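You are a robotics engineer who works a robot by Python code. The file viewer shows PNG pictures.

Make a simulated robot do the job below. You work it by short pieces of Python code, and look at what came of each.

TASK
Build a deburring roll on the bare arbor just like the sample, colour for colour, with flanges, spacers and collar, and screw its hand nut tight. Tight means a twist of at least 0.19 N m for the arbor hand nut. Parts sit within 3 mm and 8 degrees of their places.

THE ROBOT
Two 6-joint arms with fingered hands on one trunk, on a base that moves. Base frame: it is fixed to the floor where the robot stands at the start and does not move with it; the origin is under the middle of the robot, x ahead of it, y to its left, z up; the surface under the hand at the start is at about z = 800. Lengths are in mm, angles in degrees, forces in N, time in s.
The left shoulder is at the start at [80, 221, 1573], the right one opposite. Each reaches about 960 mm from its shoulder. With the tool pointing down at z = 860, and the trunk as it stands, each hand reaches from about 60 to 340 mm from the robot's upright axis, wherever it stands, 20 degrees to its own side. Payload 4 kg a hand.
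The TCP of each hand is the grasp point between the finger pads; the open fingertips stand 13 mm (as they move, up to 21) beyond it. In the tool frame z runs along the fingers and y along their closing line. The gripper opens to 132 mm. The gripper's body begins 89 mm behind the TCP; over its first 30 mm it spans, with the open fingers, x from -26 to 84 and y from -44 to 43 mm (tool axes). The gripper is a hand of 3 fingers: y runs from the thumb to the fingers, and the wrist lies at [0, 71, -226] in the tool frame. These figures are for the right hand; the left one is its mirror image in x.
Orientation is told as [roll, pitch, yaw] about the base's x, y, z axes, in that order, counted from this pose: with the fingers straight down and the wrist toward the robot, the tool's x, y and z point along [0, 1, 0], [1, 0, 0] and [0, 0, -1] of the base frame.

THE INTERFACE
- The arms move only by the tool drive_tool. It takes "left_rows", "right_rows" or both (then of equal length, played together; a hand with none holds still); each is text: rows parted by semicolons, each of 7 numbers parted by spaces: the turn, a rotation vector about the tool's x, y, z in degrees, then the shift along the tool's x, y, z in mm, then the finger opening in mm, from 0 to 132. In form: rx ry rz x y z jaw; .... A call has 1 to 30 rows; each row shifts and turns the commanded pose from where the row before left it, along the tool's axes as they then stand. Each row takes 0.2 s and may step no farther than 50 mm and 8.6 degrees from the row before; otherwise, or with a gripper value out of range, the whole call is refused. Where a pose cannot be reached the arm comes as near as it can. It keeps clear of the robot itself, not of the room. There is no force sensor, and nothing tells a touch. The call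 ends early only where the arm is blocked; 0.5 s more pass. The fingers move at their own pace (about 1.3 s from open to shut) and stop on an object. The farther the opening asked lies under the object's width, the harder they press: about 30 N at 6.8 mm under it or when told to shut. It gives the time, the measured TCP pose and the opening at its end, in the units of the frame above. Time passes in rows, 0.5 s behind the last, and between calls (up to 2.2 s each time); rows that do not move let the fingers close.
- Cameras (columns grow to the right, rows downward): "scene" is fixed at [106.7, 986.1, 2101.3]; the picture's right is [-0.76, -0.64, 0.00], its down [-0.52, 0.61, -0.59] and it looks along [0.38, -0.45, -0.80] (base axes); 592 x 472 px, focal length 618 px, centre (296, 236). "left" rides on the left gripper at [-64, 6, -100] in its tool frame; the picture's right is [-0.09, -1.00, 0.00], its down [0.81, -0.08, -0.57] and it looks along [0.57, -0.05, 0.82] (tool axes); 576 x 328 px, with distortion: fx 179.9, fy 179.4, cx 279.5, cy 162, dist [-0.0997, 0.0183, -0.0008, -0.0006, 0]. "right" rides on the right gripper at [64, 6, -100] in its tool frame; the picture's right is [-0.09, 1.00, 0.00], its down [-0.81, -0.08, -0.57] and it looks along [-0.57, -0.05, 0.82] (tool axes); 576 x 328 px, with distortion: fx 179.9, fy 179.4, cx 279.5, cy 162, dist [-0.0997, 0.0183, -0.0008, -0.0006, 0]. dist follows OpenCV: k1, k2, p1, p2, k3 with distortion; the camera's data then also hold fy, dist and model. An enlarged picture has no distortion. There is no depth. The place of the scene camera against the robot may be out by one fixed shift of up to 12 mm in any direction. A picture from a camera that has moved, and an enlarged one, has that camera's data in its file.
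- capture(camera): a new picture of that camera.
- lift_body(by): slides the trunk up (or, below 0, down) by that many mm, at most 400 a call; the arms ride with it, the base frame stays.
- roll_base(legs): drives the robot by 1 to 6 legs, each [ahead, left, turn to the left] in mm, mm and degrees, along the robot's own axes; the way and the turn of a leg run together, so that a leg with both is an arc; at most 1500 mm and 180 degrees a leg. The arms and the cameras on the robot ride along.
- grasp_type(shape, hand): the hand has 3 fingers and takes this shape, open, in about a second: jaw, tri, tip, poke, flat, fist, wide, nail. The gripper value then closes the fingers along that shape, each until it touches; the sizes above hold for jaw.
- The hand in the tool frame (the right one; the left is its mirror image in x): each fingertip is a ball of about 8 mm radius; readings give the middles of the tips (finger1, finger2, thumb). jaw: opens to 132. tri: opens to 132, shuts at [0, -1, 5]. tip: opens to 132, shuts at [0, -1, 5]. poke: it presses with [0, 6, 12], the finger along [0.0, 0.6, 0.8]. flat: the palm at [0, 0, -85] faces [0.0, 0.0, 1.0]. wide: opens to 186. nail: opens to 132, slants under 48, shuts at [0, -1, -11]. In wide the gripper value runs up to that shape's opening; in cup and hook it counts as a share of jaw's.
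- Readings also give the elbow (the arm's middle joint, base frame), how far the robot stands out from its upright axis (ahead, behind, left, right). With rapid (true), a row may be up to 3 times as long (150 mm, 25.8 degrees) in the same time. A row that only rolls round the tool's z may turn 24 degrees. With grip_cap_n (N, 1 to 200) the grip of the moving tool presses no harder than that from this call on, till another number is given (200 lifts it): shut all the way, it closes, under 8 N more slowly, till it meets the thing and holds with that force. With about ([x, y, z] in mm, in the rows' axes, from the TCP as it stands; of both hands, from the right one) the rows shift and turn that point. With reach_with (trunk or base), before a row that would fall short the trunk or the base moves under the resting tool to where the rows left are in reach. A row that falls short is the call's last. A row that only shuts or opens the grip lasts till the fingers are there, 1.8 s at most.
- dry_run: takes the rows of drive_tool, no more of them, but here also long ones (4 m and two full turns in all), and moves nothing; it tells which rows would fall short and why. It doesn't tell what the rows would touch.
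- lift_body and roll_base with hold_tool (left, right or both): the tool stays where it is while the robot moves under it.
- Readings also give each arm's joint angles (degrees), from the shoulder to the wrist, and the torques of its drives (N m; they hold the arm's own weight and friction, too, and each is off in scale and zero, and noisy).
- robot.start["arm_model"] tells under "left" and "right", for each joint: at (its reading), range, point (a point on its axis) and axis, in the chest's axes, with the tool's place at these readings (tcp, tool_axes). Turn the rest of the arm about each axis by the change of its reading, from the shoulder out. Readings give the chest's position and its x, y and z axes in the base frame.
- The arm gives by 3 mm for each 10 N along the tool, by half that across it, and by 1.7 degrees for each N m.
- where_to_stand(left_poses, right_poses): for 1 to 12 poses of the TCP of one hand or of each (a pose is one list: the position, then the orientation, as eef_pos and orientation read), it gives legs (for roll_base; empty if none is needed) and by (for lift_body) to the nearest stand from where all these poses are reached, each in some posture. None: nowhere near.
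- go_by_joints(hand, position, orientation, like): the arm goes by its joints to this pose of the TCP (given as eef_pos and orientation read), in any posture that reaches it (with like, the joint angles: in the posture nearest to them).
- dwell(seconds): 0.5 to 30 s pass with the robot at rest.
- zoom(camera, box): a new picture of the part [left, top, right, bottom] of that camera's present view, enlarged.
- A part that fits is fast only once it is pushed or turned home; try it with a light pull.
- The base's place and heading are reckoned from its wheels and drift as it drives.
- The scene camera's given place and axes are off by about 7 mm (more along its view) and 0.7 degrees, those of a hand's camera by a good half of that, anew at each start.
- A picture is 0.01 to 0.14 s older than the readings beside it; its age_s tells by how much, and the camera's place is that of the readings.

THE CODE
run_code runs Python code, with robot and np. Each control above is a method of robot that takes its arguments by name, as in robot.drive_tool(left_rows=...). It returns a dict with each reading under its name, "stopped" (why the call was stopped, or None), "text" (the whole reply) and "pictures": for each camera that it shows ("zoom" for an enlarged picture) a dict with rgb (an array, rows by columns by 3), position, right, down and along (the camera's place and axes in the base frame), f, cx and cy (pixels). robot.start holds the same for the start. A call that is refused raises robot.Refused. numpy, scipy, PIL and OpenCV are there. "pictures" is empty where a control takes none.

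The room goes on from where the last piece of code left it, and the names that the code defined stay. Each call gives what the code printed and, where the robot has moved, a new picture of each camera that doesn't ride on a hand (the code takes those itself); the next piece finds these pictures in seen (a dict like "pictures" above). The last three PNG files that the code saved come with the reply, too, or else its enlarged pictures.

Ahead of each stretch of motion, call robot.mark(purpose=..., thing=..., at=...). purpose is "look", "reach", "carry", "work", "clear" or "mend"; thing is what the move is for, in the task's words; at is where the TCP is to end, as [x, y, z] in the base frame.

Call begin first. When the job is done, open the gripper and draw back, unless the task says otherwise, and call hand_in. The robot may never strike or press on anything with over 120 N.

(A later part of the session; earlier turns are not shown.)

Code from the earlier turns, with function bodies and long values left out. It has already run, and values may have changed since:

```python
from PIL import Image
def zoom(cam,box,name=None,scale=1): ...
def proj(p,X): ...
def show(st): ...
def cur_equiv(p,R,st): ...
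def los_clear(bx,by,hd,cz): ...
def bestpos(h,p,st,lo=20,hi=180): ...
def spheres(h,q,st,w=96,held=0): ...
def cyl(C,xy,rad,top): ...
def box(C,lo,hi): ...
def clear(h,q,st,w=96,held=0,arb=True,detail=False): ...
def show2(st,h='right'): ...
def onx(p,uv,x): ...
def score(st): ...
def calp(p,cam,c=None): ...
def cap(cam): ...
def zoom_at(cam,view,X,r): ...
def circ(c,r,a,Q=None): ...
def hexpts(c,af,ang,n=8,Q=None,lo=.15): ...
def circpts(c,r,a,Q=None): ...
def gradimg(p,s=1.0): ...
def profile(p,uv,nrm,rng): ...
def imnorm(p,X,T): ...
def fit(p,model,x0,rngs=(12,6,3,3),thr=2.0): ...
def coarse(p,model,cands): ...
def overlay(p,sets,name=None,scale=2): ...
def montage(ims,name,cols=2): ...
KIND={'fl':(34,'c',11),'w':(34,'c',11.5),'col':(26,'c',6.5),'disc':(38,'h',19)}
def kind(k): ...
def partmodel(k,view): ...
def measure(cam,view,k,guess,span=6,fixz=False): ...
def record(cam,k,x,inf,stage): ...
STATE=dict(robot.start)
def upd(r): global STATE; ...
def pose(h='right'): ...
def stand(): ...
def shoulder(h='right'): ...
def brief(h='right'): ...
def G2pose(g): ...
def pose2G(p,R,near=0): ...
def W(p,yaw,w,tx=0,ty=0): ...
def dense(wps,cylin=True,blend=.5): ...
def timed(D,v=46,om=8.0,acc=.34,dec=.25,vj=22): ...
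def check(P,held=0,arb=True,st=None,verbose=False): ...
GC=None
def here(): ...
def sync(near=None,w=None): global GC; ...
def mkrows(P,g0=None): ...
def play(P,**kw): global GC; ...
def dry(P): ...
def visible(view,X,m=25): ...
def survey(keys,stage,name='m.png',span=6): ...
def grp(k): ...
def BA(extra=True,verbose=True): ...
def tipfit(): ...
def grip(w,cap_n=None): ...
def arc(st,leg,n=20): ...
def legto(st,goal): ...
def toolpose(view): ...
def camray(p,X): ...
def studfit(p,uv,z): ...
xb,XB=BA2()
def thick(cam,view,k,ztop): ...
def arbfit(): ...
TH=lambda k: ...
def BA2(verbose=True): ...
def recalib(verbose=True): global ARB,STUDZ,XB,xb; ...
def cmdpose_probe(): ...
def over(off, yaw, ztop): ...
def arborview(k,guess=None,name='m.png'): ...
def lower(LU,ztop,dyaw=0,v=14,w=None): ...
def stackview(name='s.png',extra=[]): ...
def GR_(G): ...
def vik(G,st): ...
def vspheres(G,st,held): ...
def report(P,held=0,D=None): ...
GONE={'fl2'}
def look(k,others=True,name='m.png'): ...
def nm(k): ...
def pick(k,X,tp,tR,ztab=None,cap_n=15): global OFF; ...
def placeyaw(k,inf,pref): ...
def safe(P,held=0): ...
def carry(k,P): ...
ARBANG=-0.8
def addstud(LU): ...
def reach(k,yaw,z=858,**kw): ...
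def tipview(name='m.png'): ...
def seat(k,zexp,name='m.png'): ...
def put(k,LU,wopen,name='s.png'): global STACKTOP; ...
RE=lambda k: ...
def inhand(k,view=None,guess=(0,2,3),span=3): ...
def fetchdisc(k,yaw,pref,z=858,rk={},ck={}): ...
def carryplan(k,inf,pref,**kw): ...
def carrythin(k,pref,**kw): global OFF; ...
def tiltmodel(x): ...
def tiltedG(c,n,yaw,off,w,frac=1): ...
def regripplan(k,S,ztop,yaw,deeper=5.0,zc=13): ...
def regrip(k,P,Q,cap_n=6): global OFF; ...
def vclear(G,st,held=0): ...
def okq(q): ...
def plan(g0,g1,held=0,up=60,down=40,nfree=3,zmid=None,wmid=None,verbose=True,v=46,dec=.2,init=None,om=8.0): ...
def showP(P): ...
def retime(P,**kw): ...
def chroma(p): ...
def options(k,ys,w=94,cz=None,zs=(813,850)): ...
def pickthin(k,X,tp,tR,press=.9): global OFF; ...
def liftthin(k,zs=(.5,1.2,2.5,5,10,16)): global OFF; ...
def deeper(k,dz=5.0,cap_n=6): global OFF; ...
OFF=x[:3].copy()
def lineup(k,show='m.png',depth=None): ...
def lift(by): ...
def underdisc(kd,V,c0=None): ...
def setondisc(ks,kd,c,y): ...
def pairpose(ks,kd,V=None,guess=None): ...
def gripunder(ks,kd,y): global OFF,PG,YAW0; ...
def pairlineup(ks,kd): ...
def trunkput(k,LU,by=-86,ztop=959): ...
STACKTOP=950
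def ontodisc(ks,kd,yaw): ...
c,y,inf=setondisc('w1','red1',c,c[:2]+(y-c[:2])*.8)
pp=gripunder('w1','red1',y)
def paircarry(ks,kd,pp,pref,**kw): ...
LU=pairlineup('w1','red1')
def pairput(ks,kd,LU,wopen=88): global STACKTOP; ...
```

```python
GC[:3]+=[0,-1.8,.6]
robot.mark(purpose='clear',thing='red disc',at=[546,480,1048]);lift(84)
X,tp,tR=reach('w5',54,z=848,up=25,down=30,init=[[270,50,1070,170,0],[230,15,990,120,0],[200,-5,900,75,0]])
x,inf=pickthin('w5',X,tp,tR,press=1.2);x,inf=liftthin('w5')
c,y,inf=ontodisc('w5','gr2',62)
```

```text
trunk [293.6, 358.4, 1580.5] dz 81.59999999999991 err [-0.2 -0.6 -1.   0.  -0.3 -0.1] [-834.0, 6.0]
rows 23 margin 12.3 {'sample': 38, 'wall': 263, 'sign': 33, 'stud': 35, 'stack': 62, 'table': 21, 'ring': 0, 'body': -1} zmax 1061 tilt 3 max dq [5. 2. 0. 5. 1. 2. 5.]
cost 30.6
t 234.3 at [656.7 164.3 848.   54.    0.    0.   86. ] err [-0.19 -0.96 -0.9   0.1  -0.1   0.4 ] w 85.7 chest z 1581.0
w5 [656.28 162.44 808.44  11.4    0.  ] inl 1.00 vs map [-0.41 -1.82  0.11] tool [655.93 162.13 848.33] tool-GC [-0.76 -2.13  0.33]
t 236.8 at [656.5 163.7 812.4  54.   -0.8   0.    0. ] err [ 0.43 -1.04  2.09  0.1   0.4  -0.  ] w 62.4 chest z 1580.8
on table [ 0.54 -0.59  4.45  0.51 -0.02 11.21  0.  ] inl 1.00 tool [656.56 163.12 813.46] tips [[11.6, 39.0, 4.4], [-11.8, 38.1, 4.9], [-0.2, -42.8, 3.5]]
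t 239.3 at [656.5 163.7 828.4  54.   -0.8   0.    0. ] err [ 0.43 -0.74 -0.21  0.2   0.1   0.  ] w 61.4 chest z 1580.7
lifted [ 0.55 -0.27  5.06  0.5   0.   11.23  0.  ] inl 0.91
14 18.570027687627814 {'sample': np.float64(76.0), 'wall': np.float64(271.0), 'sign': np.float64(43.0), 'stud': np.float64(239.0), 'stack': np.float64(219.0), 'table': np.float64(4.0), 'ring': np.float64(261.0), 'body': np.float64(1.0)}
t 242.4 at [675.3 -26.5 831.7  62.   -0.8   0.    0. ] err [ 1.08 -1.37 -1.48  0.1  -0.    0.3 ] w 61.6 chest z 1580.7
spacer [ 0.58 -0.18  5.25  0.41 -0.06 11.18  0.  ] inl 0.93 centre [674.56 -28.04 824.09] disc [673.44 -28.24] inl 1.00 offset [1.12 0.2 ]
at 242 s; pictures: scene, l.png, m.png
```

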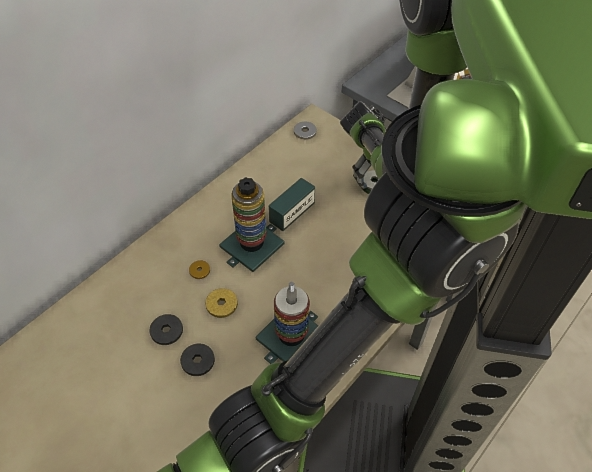

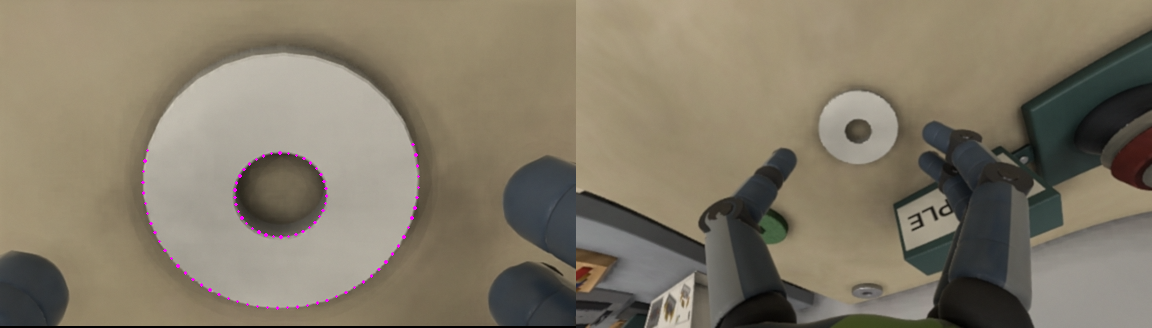

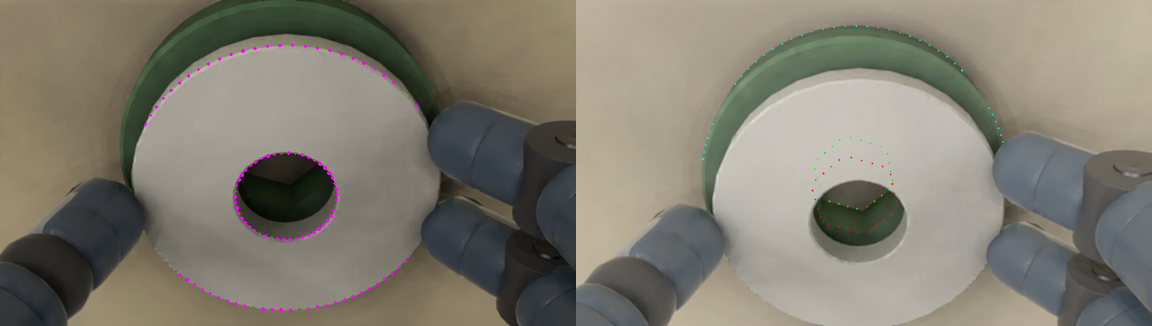

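```python
c,y,inf=setondisc('w5','gr2',c,c[:2]+(y-c[:2])*.7);assert np.linalg.norm(c[:2]-y)<1.8
pp=gripunder('w5','gr2',y);assert OFF[2]<3 and STATE['right_gripper_width']>64
paircarry('w5','gr2',pp,202,v=42,init=[[290,-35,930,85,0],[270,0,1030,125,0],[275,45,1065,175,0]])
assert STATE['right_gripper_width']>60;LU=pairlineup('w5','gr2')
```

```text
t 243.1 at [674.5 -26.7 827.9  62.   -0.8   0.    0. ] err [ 0.56  0.07  1.71  0.1  -0.    0.2 ] w 58.1 chest z 1580.8
spacer [ 0.91 -0.05  7.49  0.99 -0.08 11.18  0.  ] inl 0.94 centre [674.3  -27.48 820.83] disc [674.02 -28.02] inl 0.97 offset [0.29 0.54]
t 246.7 at [673.4 -28.1 815.9  62.    0.    0.    0. ] err [ 1.24 -1.34  1.01  0.1   0.   -0.2 ] w 68.5 chest z 1580.7
spacer [ 0.72  2.18 -6.32  0.41 -0.18 11.18  0.  ] inl 0.92 disc inl 0.92 spacer-disc [0.42 0.65] hex bottom edge [-0.28  0.1 ] ang 39.9 (carried 39.2) inl 0.94
disc in hand [0.27 1.37 2.43] [[11.7, 44.2, 5.1], [-11.8, 42.9, 5.6], [-0.1, -42.2, 4.0]]
place yaw 201.6
rows 23 margin 17.3 {'sample': 31, 'wall': 230, 'sign': 29, 'stud': 15, 'stack': 65, 'table': -11, 'ring': 3, 'body': 1} zmax 1062 tilt 0 max dq [8. 2. 0. 6. 1. 3. 3.]
cost 31.9
t 251.7 at [ 546.3  480.4 1051.   201.6    0.     0.     0. ] err [ 0.13  1.36 -1.19 -0.13 -0.2  -0.  ] w 68.4 chest z 1581.5
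spacer [ 0.35  2.45 -6.16  0.41 -0.18 11.18  0.  ] inl 0.84 disc inl 0.84 spacer-disc [-1.18 -0.38] hex bottom edge [ 0.15 -0.07] ang 58.7 (carried 58.8) inl 1.00
hand-cam shift [-0.42  0.33] inl 0.95 | scene shift [-0.03 -0.99] inl 0.68 | d,s [-0.41  0.02  0.41 -0.73] -> off [ 0.28  1.14 14.  ]
at 252 s; pictures: scene, m.png
```

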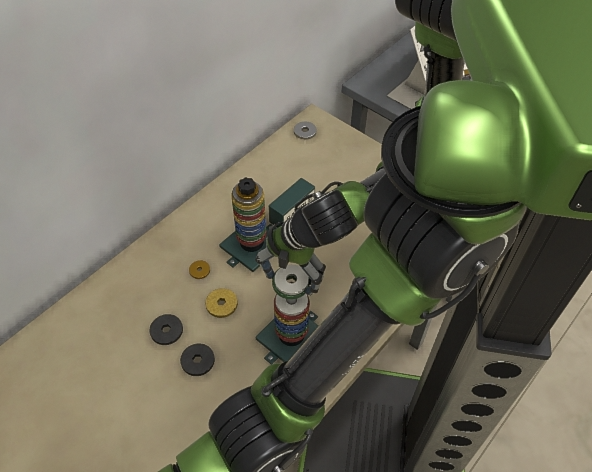

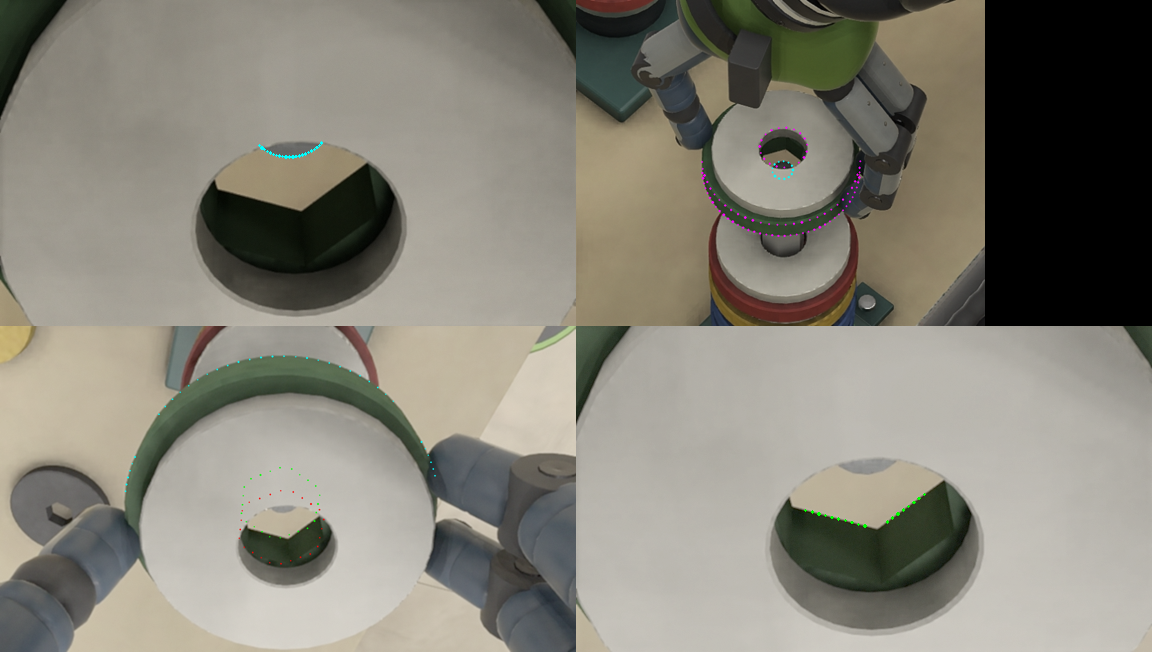

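```python
pairput('w5','gr2',LU)
X,tp,tR=reach('yel1',176,z=855);x,inf=pick('yel1',X,tp,tR,ztab=13.3,cap_n=10);assert inf['inl']>.6 and 60<STATE['right_gripper_width']<76
def easeplan(k,inf,pref,full,**kw):
    g=here();pre=np.array([g+[0,0,z,0,0,0,0] for z in (.7,1.5,3.5)]) if STATE['right_gripper_width']>full else np.zeros((0,7))
    if len(pre): GC[2]+=3.5
    try: P=carryplan(k,inf,pref,**kw)
    finally: GC[2]=g[2]
    return np.vstack([pre,P])
P=easeplan('yel1',inf,202,70);carry('yel1',P);assert STATE['right_gripper_width']>60;LU=lineup('yel1')
```

```text
rows 9 min margin 21.6 @0 min clear 129.9 @8 max dq [0. 0. 0. 2. 0. 2. 1.]
t 254.6 at [546.  479.3 987.4 202.    0.    0.   88. ] err [ 1.21 -0.5  -1.13 -0.15 -0.1  -0.1 ] w 86.9 chest z 1581.5
seat w5 top 990.0 expected 990.0 lateral -0.2 inl 0.69
rows 12 margin 20.6 {'sample': 70, 'wall': 224, 'sign': 198, 'stud': 15, 'stack': 5, 'table': 28, 'ring': 0, 'body': 50} zmax 1061 tilt 1 max dq [8. 4. 0. 9. 2. 5. 5.]
cost 13.0
t 257.5 at [730.6 520.2 855.  176.    0.    0.   94. ] err [-1.27  1.71 -1.6   0.3  -0.4  -0.1 ] w 92.7 chest z 1581.0
yel1 [730.8  520.46 812.03  19.95  33.25] inl 0.87 vs map [ 0.23  0.27 -0.38] tool [729.26 521.02 853.57] tool-GC [-1.31  0.83 -1.43]
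t 259.9 at [734.3 519.5 814.7 176.    0.    0.    0. ] err [ 0.29 -0.08 -0.74  0.2  -0.4  -0.2 ] w 70.6 chest z 1581.0
in hand [-1.36  0.75  1.28  0.39 -0.27 19.78  7.43] inl 0.94 ang 33.6 tool [732.68 518.71 813.5 ] tips [[11.6, 44.3, 5.3], [-12.5, 43.9, 5.0], [-0.4, -44.7, 3.7]]
place yaw 201.6
rows 12 margin 20.3 {'sample': 67, 'wall': 226, 'sign': 183, 'stud': 15, 'stack': 19, 'table': -8, 'ring': 1, 'body': 47} zmax 1062 tilt 0 max dq [ 5.  4.  0. 11.  2.  5.  6.]
cost 12.0
t 263.4 at [ 546.3  478.7 1049.8  201.6    0.     0.     0. ] err [ 1.1   0.4  -1.94  0.   -0.1   0.  ] w 68.5 chest z 1580.9
yel1 in hand [-1.55  1.07  1.32  0.92  0.22 19.85  7.44] inl 0.89 | hand-cam shift [-1.55  0.81] inl 0.50 | scene shift [-0.59 -0.78] inl 0.72 | d,s [-0.64 -0.48 -0.03 -0.27] -> off [-0.14  0.48 13.91] tilt [-0.8 -0.5] ang 59.1
at 263 s; pictures: scene, s.png, l.png, m.png
```

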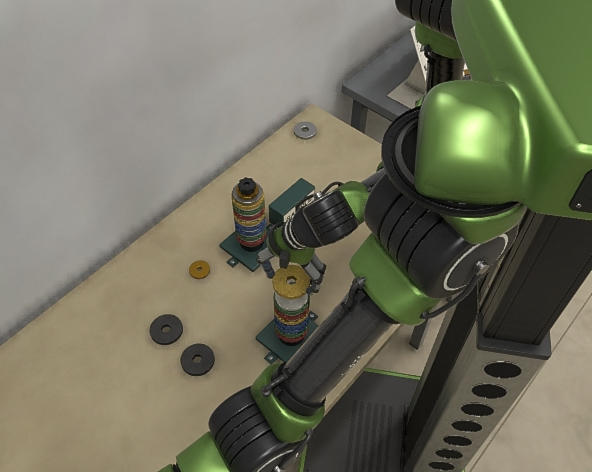

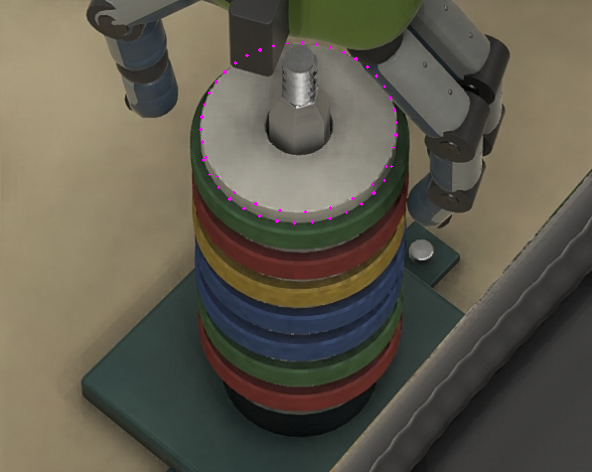

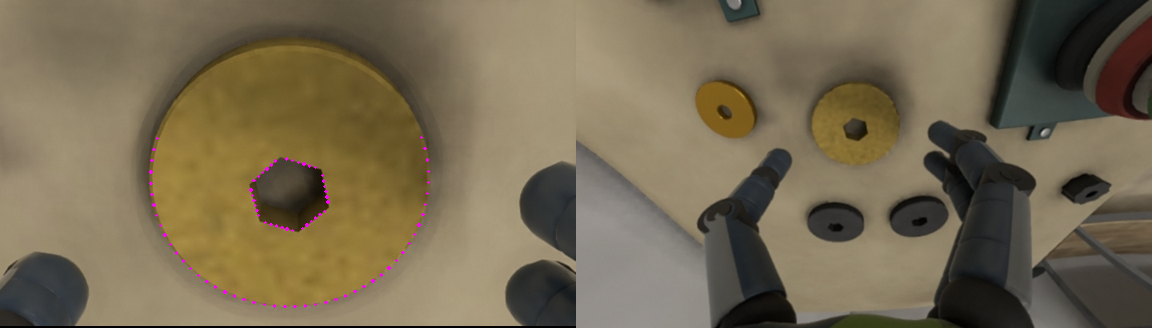

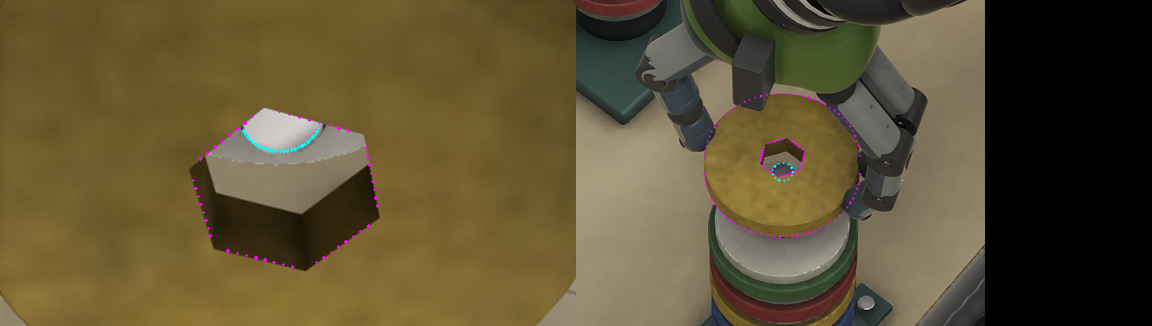

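```python
LU['off']=np.array([-.5,1.05,14.6])
trunkput('yel1',LU,by=-42,ztop=1002.6)
robot.mark(purpose='clear',thing='yellow disc',at=list(GC[:3].round()))
grip(88);STACKTOP=1002;z,_=seat('yel1',1002,'s.png');assert abs(z-1002)<2.5
WALL=1022
options('fl1',range(100,145,5),84,zs=(813,845))
```

```text
t 264.0 at [ 546.8  477.6 1047.5  201.7    0.     0.     0. ] err [-1.1   1.55 -1.68 -0.1  -0.1  -0.1 ] w 68.5 chest z 1580.9
trunk [294.4, 359.0, 1539.7] dz -41.200000000000045 err [-0.6  1.1 -1.4 -0.2 -0.2 -0.1] [-792.0, 48.0]
t 266.2 at [ 546.8  477.6 1005.5  201.7    0.     0.    88. ] err [-0.8   0.85 -1.88 -0.2  -0.1  -0.1 ] w 86.4 chest z 1540.1
tips [[12.5, 51.2, 4.8], [-12.0, 51.8, 5.6], [0.0, -52.9, 3.7]]
seat yel1 top 1001.4 expected 1002.0 lateral 0.5 inl 0.64
fl1 100:5/7wa 105:10/8wa 110:14/10wa 115:17/11wa 120:20/13wa 125:21/15wa 130:19/15wa 135:17/11wa 140:13/8wa
at 266 s; pictures: scene, s.png
```

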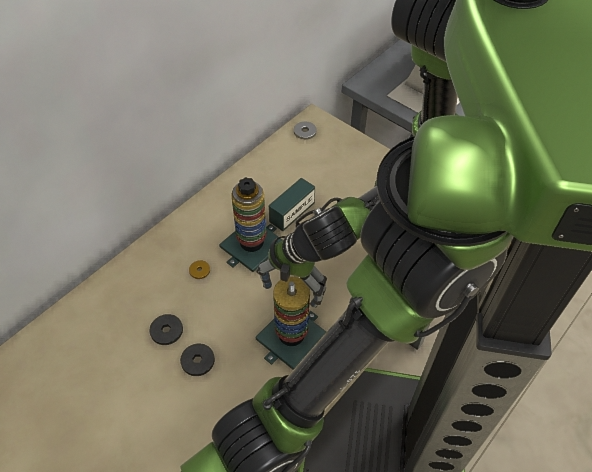

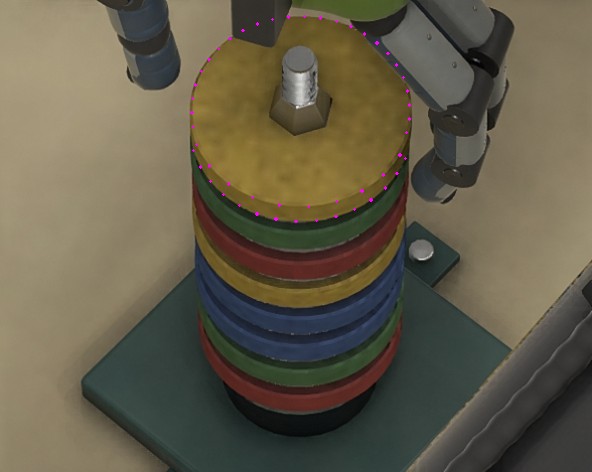

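```python
X,tp,tR=reach('fl1',126,z=848,up=70,down=50,init=[[275,50,1070,185,0],[290,5,1060,150,0],[420,-24,950,130,0]])
def pickflange(k,X,tp,tR,press=.7,cap_n=12):
    global OFF
    d=X[:3]-(tp+tR@np.array([0,1.5,12.7-TH(k)-press]));g=here();a=g.copy();a[:3]+=d*[1,1,.45];a[4]=-.6;b=g.copy();b[:3]+=d;b[4]=-.6;b[6]=2*kind(k)[0]+10
    P=timed(dense([g,a,b],cylin=False),v=22,acc=.5,dec=.2);c=b.copy();c[6]=0
    robot.mark(purpose='reach',thing=nm(k),at=list(b[:3].round()))
    play(np.vstack([P,c]+[c+[0,0,z,0,0,0,0] for z in (.3,.6)]),grip_cap_n=cap_n)
    x,inf=inhand(k,guess=(0,1.5,2.5));print('on table',x,'inl %.2f'%inf['inl'],'tool',inf['tp'],'tips',STATE['right_fingertips']);OFF=x[:3].copy();inf['im'].save('m.png')
    return x,inf
x,inf=pickflange('fl1',X,tp,tR)
```

```text
rows 21 margin 6.5 {'sample': 31, 'wall': 16, 'sign': 70, 'stud': 31, 'stack': 5, 'table': 21, 'ring': 0, 'body': 1} zmax 1075 tilt 5 max dq [13.  5.  0.  9.  4.  4.  5.]
cost 28.7
t 271.0 at [955.4 -66.3 848.  126.    0.    0.   86. ] err [-0.36 -0.95 -2.7   0.5  -0.1   0.3 ] w 86.3 chest z 1540.7
fl1 [956.1  -67.15 811.02  11.57   0.  ] inl 0.95 vs map [ 0.74 -0.8   0.67] tool [954.11 -66.74 845.22] tool-GC [-1.25 -0.39 -2.78]
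t 273.6 at [958.2 -68.  816.4 126.   -0.6   0.    0. ] err [-0.15 -0.14 -1.6  -0.1   0.2  -0.1 ] w 60.6 chest z 1540.7
on table [ 0.56 -0.38  3.56  0.5  -0.35 11.76  0.  ] inl 0.75 tool [958.6  -68.87 813.8 ] tips [[12.0, 37.4, 4.7], [-11.5, 37.1, 5.1], [0.0, -40.4, 4.5]]
at 274 s; pictures: scene, l.png, m.png
```

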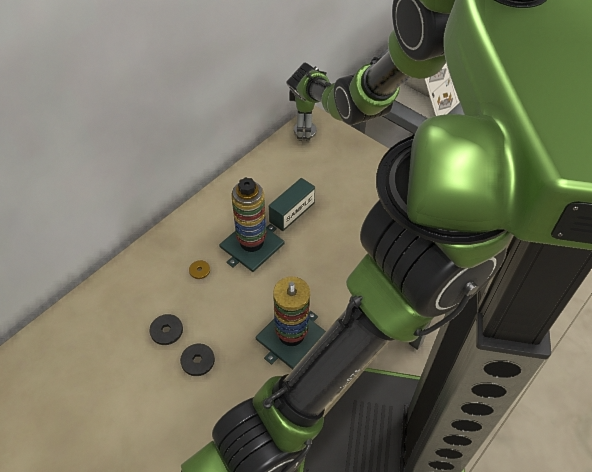

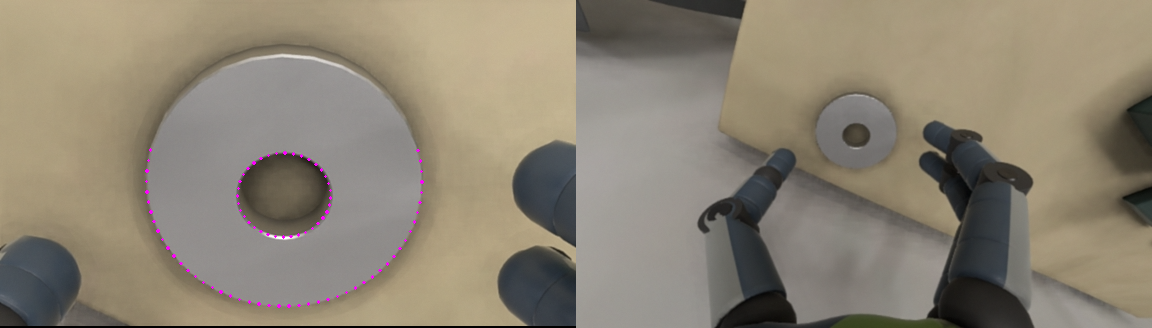

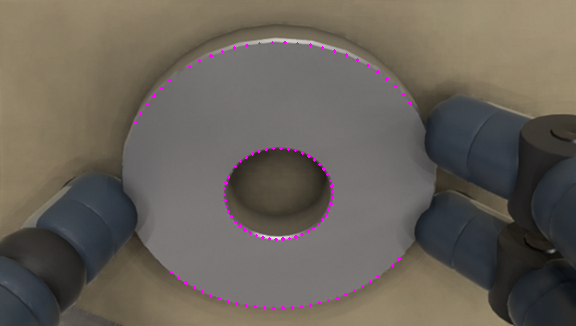

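```python
g=here();robot.mark(purpose='carry',thing='flange',at=list((g[:3]+[0,0,16]).round()))
play(np.array([g+[0,0,z,0,0,0,0] for z in (1,3,8,16)]))
x2,inf=inhand('fl1',guess=OFF);print('lifted',x2,inf['inl'],STATE['right_joint torques']);assert STATE['right_gripper_width']>58.8 and x2[2]<x[2]+.9;OFF=x2[:3].copy()
P=carryplan('fl1',inf,198,v=42,up=50,init=[[440,-24,950,130,0],[290,5,1060,150,0],[275,50,1070,185,0]]);carry('fl1',P);assert STATE['right_gripper_width']>55;LU=lineup('fl1')
```

```text
t 275.7 at [958.2 -68.  832.4 126.   -0.6   0.    0. ] err [-0.05  0.06 -1.6  -0.2  -0.1  -0.2 ] w 59.3 chest z 1540.7
lifted [ 0.82  0.05  3.04  0.57 -0.49 11.7   0.  ] 0.7980769230769231 [-0.76, 15.86, -0.85, 6.49, -0.42, 0.21, 0.13]
place yaw 198.0
rows 23 margin 6.6 {'sample': 31, 'wall': 12, 'sign': 65, 'stud': 14, 'stack': 34, 'table': 4, 'ring': 6, 'body': 1} zmax 1067 tilt 2 max dq [11.  5.  0. 11.  2.  6.  4.]
cost 27.4
t 281.0 at [ 544.9  480.5 1050.9  198.     0.     0.     0. ] err [-1.69  1.62  0.1  -0.1  -0.1  -0.2 ] w 59.4 chest z 1540.2
fl1 in hand [ 0.65 -0.1   3.8   0.35 -0.07 11.81  0.  ] inl 0.79 | hand-cam shift [-0.78 -0.4 ] inl 1.00 | scene shift [ 0.11 -2.42] inl 0.65 | d,s [-0.73 -0.66  0.45 -1.49] -> off [-2.71  0.89 15.25] tilt [-0.1 -0.2] ang 47.9
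at 281 s; pictures: scene, m.png
```

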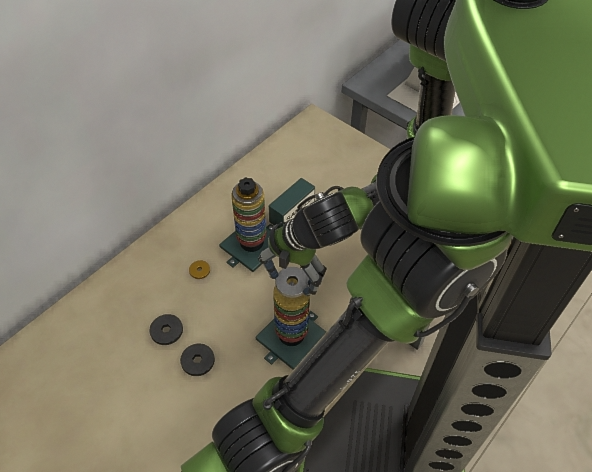

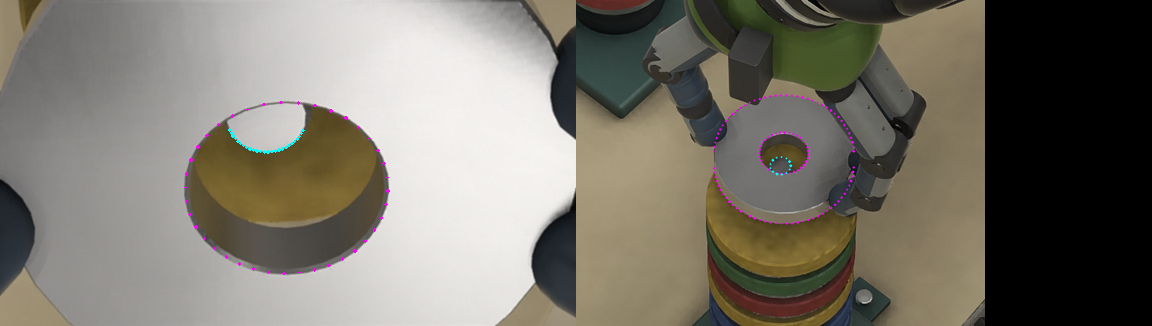

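```python
def put(k,LU,wopen,name='s.png',gap=.8,v=14):
    global STACKTOP
    addstud(LU);assert LU['ok'] and np.linalg.norm(LU['off'][:2])<4.5
    zs=STACKTOP+TH(k);P=lower(LU,zs+gap,0,v=v);robot.mark(purpose='carry',thing=nm(k),at=list(P[-1,:3].round()))
    c=P[-1].copy();c[6]=wopen;play(np.vstack([P,c]));STACKTOP=zs
    z,im=seat(k,zs,name);assert abs(z-zs)<2.5,'not seated';return z
put('fl1',LU,80);WALL=1030
options('collar',range(140,205,10),70,zs=(813,845))
X,tp,tR=reach('collar',178,z=846,up=60);x,inf=pickthin('collar',X,tp,tR,press=1.4)
```

```text
rows 6 min margin 16.3 @0 min clear 158.0 @5 max dq [0. 0. 0. 1. 0. 2. 1.]
t 283.8 at [ 547.6  479.6 1016.1  198.     0.     0.    80. ] err [-1.5   0.62 -1.39 -0.1   0.   -0.1 ] w 79.1 chest z 1540.2
seat fl1 top 1012.1 expected 1012.0 lateral -0.1 inl 0.58
collar 140:37/34sa 150:43/27sa 160:48/23sa 170:42/22sa 180:36/26sa 190:30/32sa 200:22/33sa
rows 14 margin 15.9 {'sample': 25, 'wall': 120, 'sign': 161, 'stud': 15, 'stack': 0, 'table': 19, 'ring': 0, 'body': 51} zmax 1064 tilt 1 max dq [8. 3. 0. 8. 2. 5. 5.]
cost 14.2
t 287.1 at [840.4 486.  846.  178.    0.    0.   70. ] err [-2.14  0.16 -2.5  -0.1  -0.5   0.  ] w 70.0 chest z 1539.9
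collar [839.85 485.72 809.07   6.59   0.  ] inl 0.88 vs map [-0.59 -0.32  0.82] tool [837.31 487.22 843.83] tool-GC [-3.13  1.18 -2.17]
t 289.7 at [844.  484.5 815.3 178.   -0.8   0.    0. ] err [ 0.3   1.58 -0.63 -0.    0.2  -0.3 ] w 46.5 chest z 1539.9
on table [ 0.84  0.14  4.49  0.64 -0.17  6.44  0.  ] inl 0.88 tool [843.6  485.53 813.75] tips [[11.9, 30.0, 5.3], [-12.3, 29.9, 5.1], [-0.4, -33.6, 3.5]]
at 290 s; pictures: scene, s.png, l.png, m.png
```

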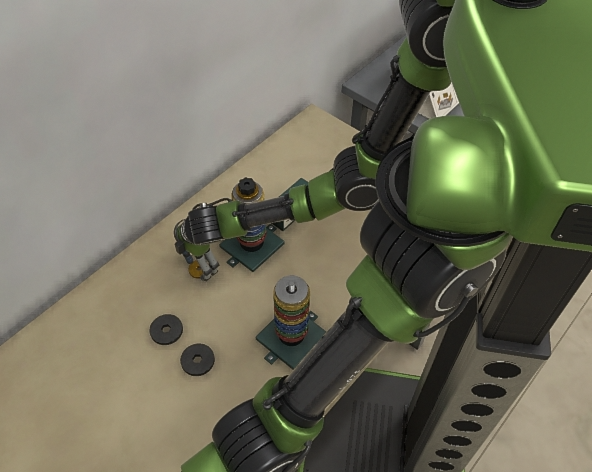

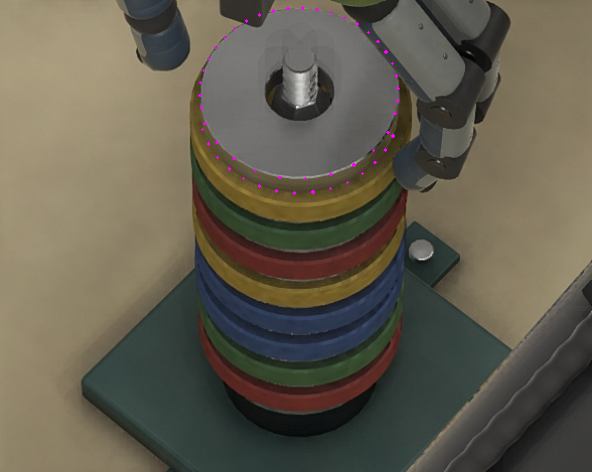

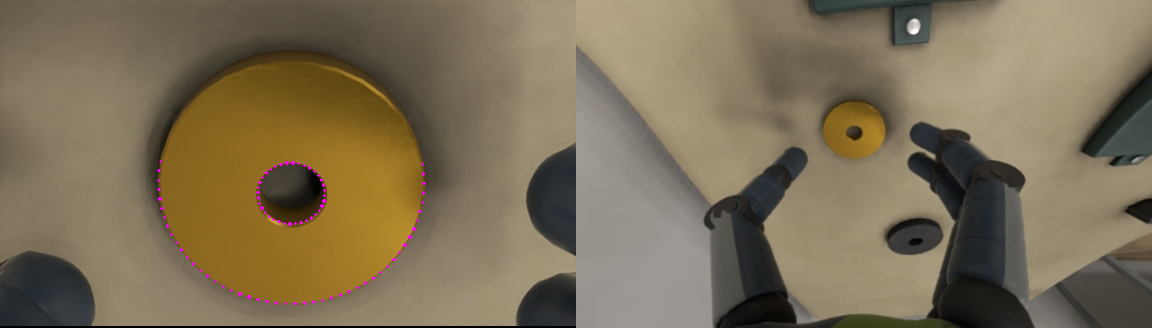

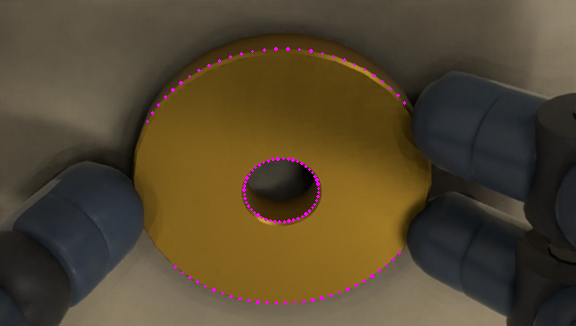

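```python
g=here();robot.mark(purpose='carry',thing='collar',at=list((g[:3]+[0,0,20]).round()))
play(np.array([g+[0,0,z,0,0,0,0] for z in (.5,1.2,2.5,5,11,20)]),grip_cap_n=3)
x2,inf=inhand('collar',guess=OFF);print('lifted',x2,inf['inl'],STATE['right_fingertips'],inf['c']);inf['im'].save('m.png')
```

```text
t 291.5 at [844.  484.5 835.3 178.   -0.8   0.    0. ] err [-2.5  -0.02 -0.03 -0.    0.1  -0.2 ] w 31.1 chest z 1539.9
lifted [ 3.11 -2.    7.46 -2.27  5.01  6.66  0.  ] 0.15384615384615385 [[11.6, 23.1, 5.6], [-12.1, 20.9, 5.8], [-0.7, -23.3, 3.8]] [843.29 480.75 825.78]
at 292 s; pictures: scene, m.png
```

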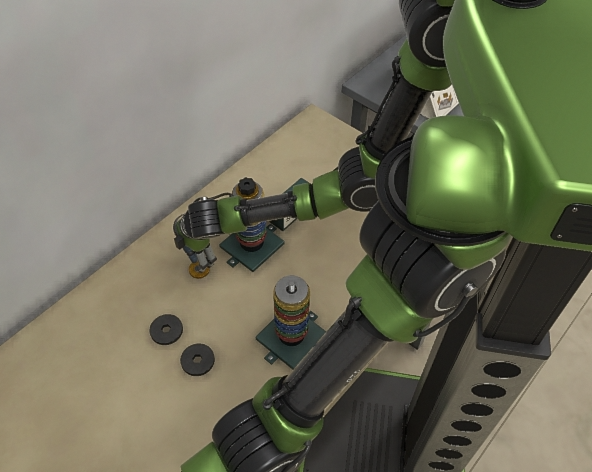

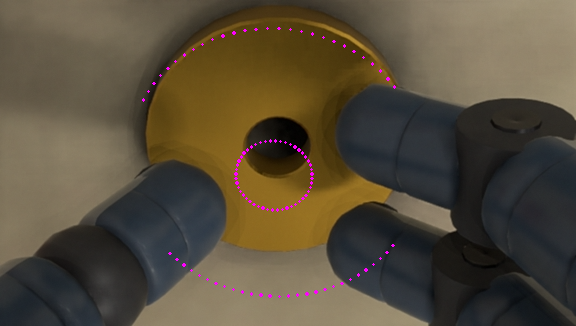

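```python
robot.mark(purpose='mend',thing='collar',at=[844,485,813])
upd(robot.grasp_type(shape='nail',hand='right'));GC[6]=132;print(STATE['right_shape'],STATE['right_gripper_width'],STATE['right_fingertips'])
grip(58,5)
V=cap('right');xc,ic=measure('right',V,'collar',np.r_[844,485.5,808.3],5);print(xc,ic['inl'])
ps=zoom_at('scene',cap('scene'),[843,485,835],55)
montage([overlay(zoom('right',[185,95,385,225]),[],scale=1),overlay(ps,[],scale=1)],'m.png')
```

```text
nail 130.6 [[11.6, 66.9, 8.1], [-12.0, 65.6, 8.0], [0.6, -69.9, 5.5]]
t 296.0 at [844.  484.5 835.3 178.   -0.8   0.   58. ] err [-2.4   0.08 -0.03 -0.    0.1  -0.2 ] w 58.3 chest z 1539.9
tips [[12.1, 36.3, -3.9], [-12.6, 37.6, -3.8], [-0.4, -37.5, -4.6]]
[843.   485.04 807.16   6.58   0.  ] 0.8928571428571429
at 296 s; pictures: scene, m.png
```

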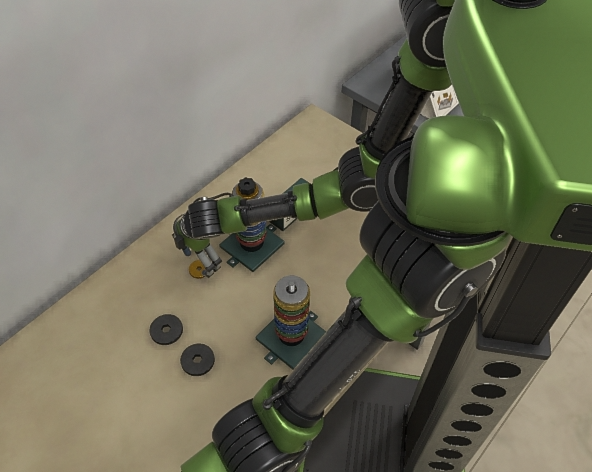

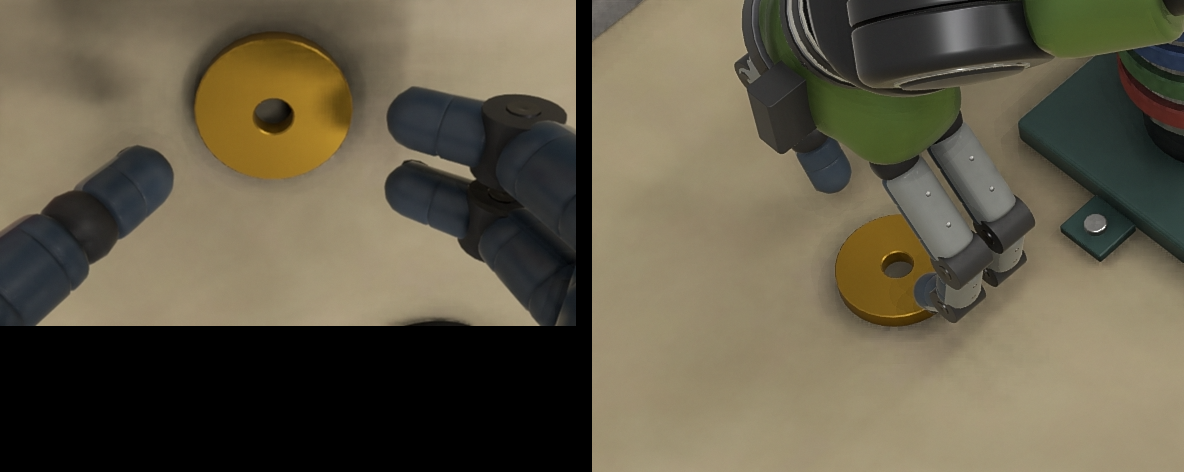

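```python
V=cap('right');tp,tR=toolpose(V);T=np.array(STATE['right_fingertips'])@tR.T+tp
SVv=cap('scene');p1=zoom_at('scene',SVv,T[1]+[0,0,8],16);p2=zoom_at('right',V,T[1]+[0,0,4],14);p3=zoom_at('right',V,T[2]+[0,0,4],14)
def br(p): b=dict(p);b['rgb']=np.clip((np.asarray(p['rgb'],float)/255)**.6*255,0,255);return b
def marks(p): return [(proj(p,T),'red'),(proj(p,T-[0,0,9]),'yellow')]
montage([overlay(br(p1),marks(p1),scale=1),overlay(br(p2),marks(p2),scale=1),overlay(br(zoom_at('scene',SVv,T[2]+[0,0,8],16)),[],scale=1),overlay(br(p3),marks(p3),scale=1)],'m.png')
```

```text
at 296 s; pictures: m.png
```

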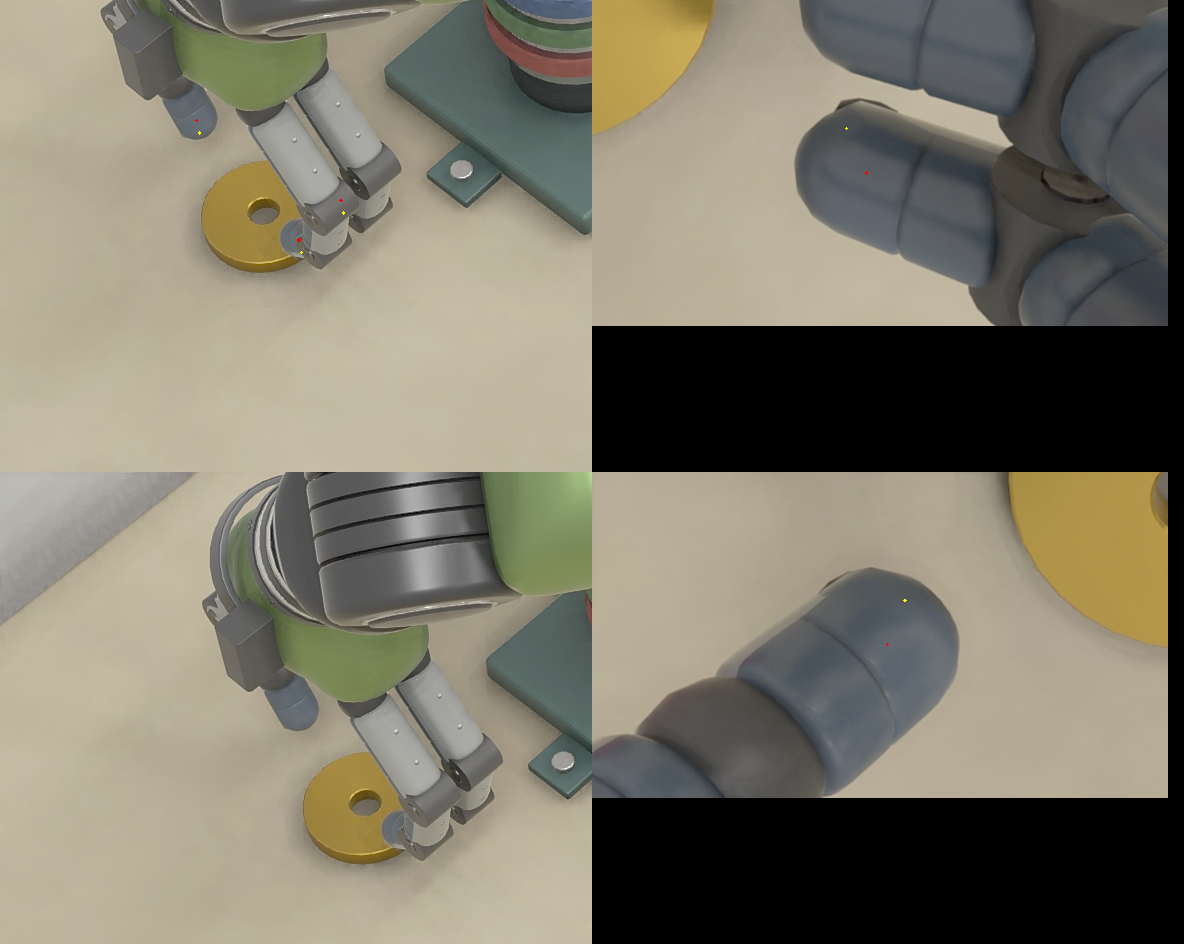

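```python
import inspect
print(KIND)
V=cap('right');Image.fromarray(np.asarray(V['rgb']).astype(np.uint8)).resize((1152,656),Image.BICUBIC).save('a.png')
S_=cap('scene');Image.fromarray(np.asarray(S_['rgb']).astype(np.uint8)).resize((1184,944),Image.BICUBIC).save('b.png')
print(STATE['text'])
```

```text
{'fl': (34, 'c', 11), 'w': (34, 'c', 11.5), 'col': (26, 'c', 6.5), 'disc': (38, 'h', 19)}
t: 296.0
left_eef_pos: [372.7, 1091.7, 950.2]
left_orientation: [-0.1, 0.1, 30.4]
left_gripper_width: 131.9
left_shape: jaw
left_fingertips: [[-12.3, 73.4, 5.1], [11.6, 73.5, 5.0], [-0.4, -74.7, 3.3]]
left_joint angles: [40.9, 32.0, 0.0, 53.7, -27.7, -115.3, -46.3]
left_joint torques: [-0.14, 18.3, -0.95, 6.03, -0.37, -0.16, -0.09]
left_elbow: [323.7, 803.9, 1239.0]
right_eef_pos: [841.6, 484.6, 835.3]
right_orientation: [-0.2, -0.7, 178.0]
right_gripper_width: 58.3
right_shape: nail
right_fingertips: [[12.1, 36.3, -3.9], [-12.6, 37.6, -3.8], [-0.4, -37.5, -4.6]]
right_joint angles: [-12.6, 7.0, 0.0, 70.6, -34.0, -52.7, -120.0]
right_joint torques: [-0.5, 11.03, -0.75, 6.16, -0.59, 0.18, 0.2]
right_elbow: [533.2, 262.9, 1167.4]
right joints allow a turn about the tool's z of: [310.0, -30.0]
trunk travel left (down, up): [-792.0, 48.0]
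robot x, y, heading: [292.8, 353.5, 30.2]
stands out: [614.0, 290.0, 651.0, 305.0]
chest position: [292.9, 358.5, 1539.9]
chest axes: [[0.863, 0.5053, -0.0024], [-0.5053, 0.863, -0.0012], [0.0015, 0.0022, 1.0]]
at 296 s; pictures: a.png, b.png
```

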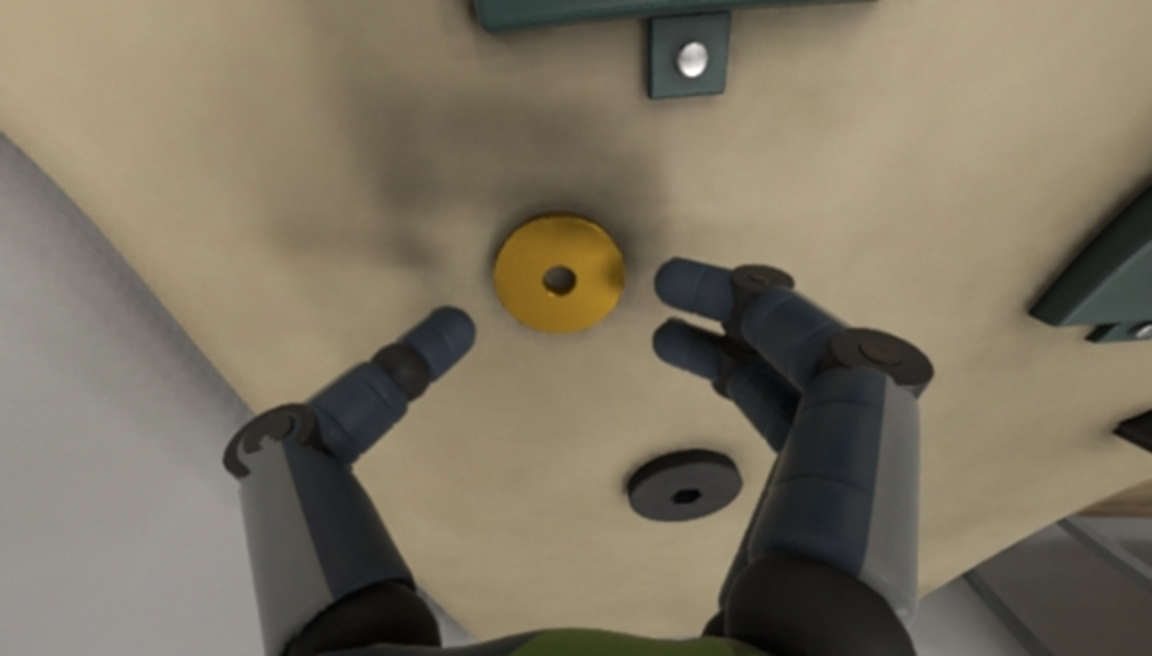

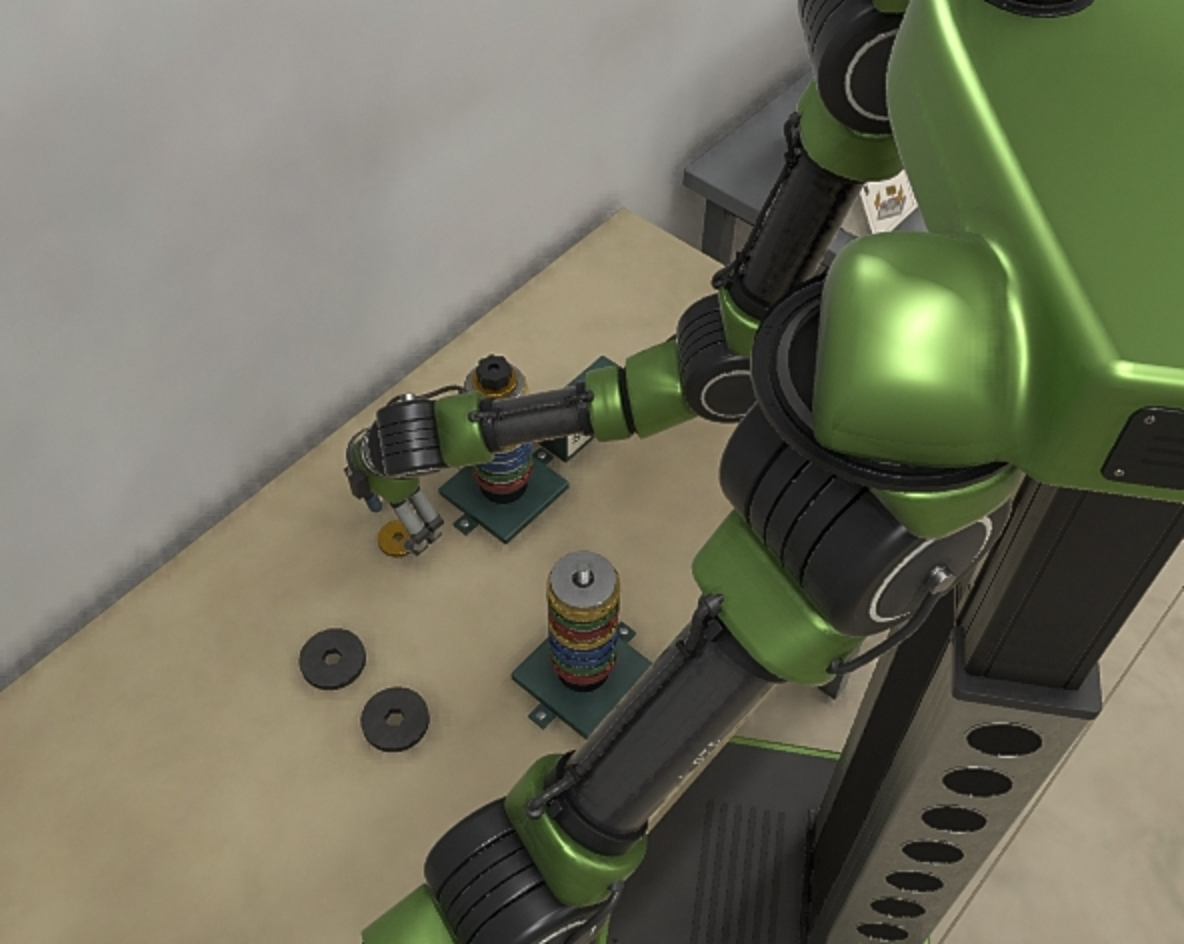

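```python
XB['collar']=np.array([843,485,808.3])
V=cap('right');tp,tR=toolpose(V)
x,inf=measure('right',V,'collar',XB['collar'],4);print(x,inf['inl'],'tool',tp,'tool-GC',tp-GC[:3],'in tool',tR.T@(x[:3]-tp))
x2,inf2=measure('right',V,'collar',XB['collar'],4,fixz=True);print(x2,inf2['inl'],tR.T@(x2[:3]-tp))
ims=[]
for t in STATE['right_fingertips']:
    X=tp+tR@np.array(t);p=zoom_at('right',V,X,20)
    a=np.linspace(0,6.28,30);u=X-p['position'];u/=np.linalg.norm(u);e1=np.cross(u,[0,0,1]);e1/=np.linalg.norm(e1);e2=np.cross(u,e1)
    ims.append(overlay(p,[(proj(p,X+8*(np.cos(a)[:,None]*e1+np.sin(a)[:,None]*e2)),'magenta')],scale=1))
montage(ims[:2],'a.png');montage([ims[2],inf['im']],'b.png')
sv=cap('scene');ps=zoom_at('scene',sv,np.r_[843,485,830],60);overlay(ps,[],'c.png',scale=2)
```

```text
[843.   485.05 807.16   6.58   0.  ] 0.9166666666666666 tool [841.53 483.93 833.29] tool-GC [-2.47 -0.59 -2.05] in tool [-1.15 -1.84 26.1 ]
[842.89 484.31 808.3    6.52   0.  ] 0.7142857142857143 [-0.4  -1.74 24.96]
at 296 s; pictures: a.png, b.png, c.png
```

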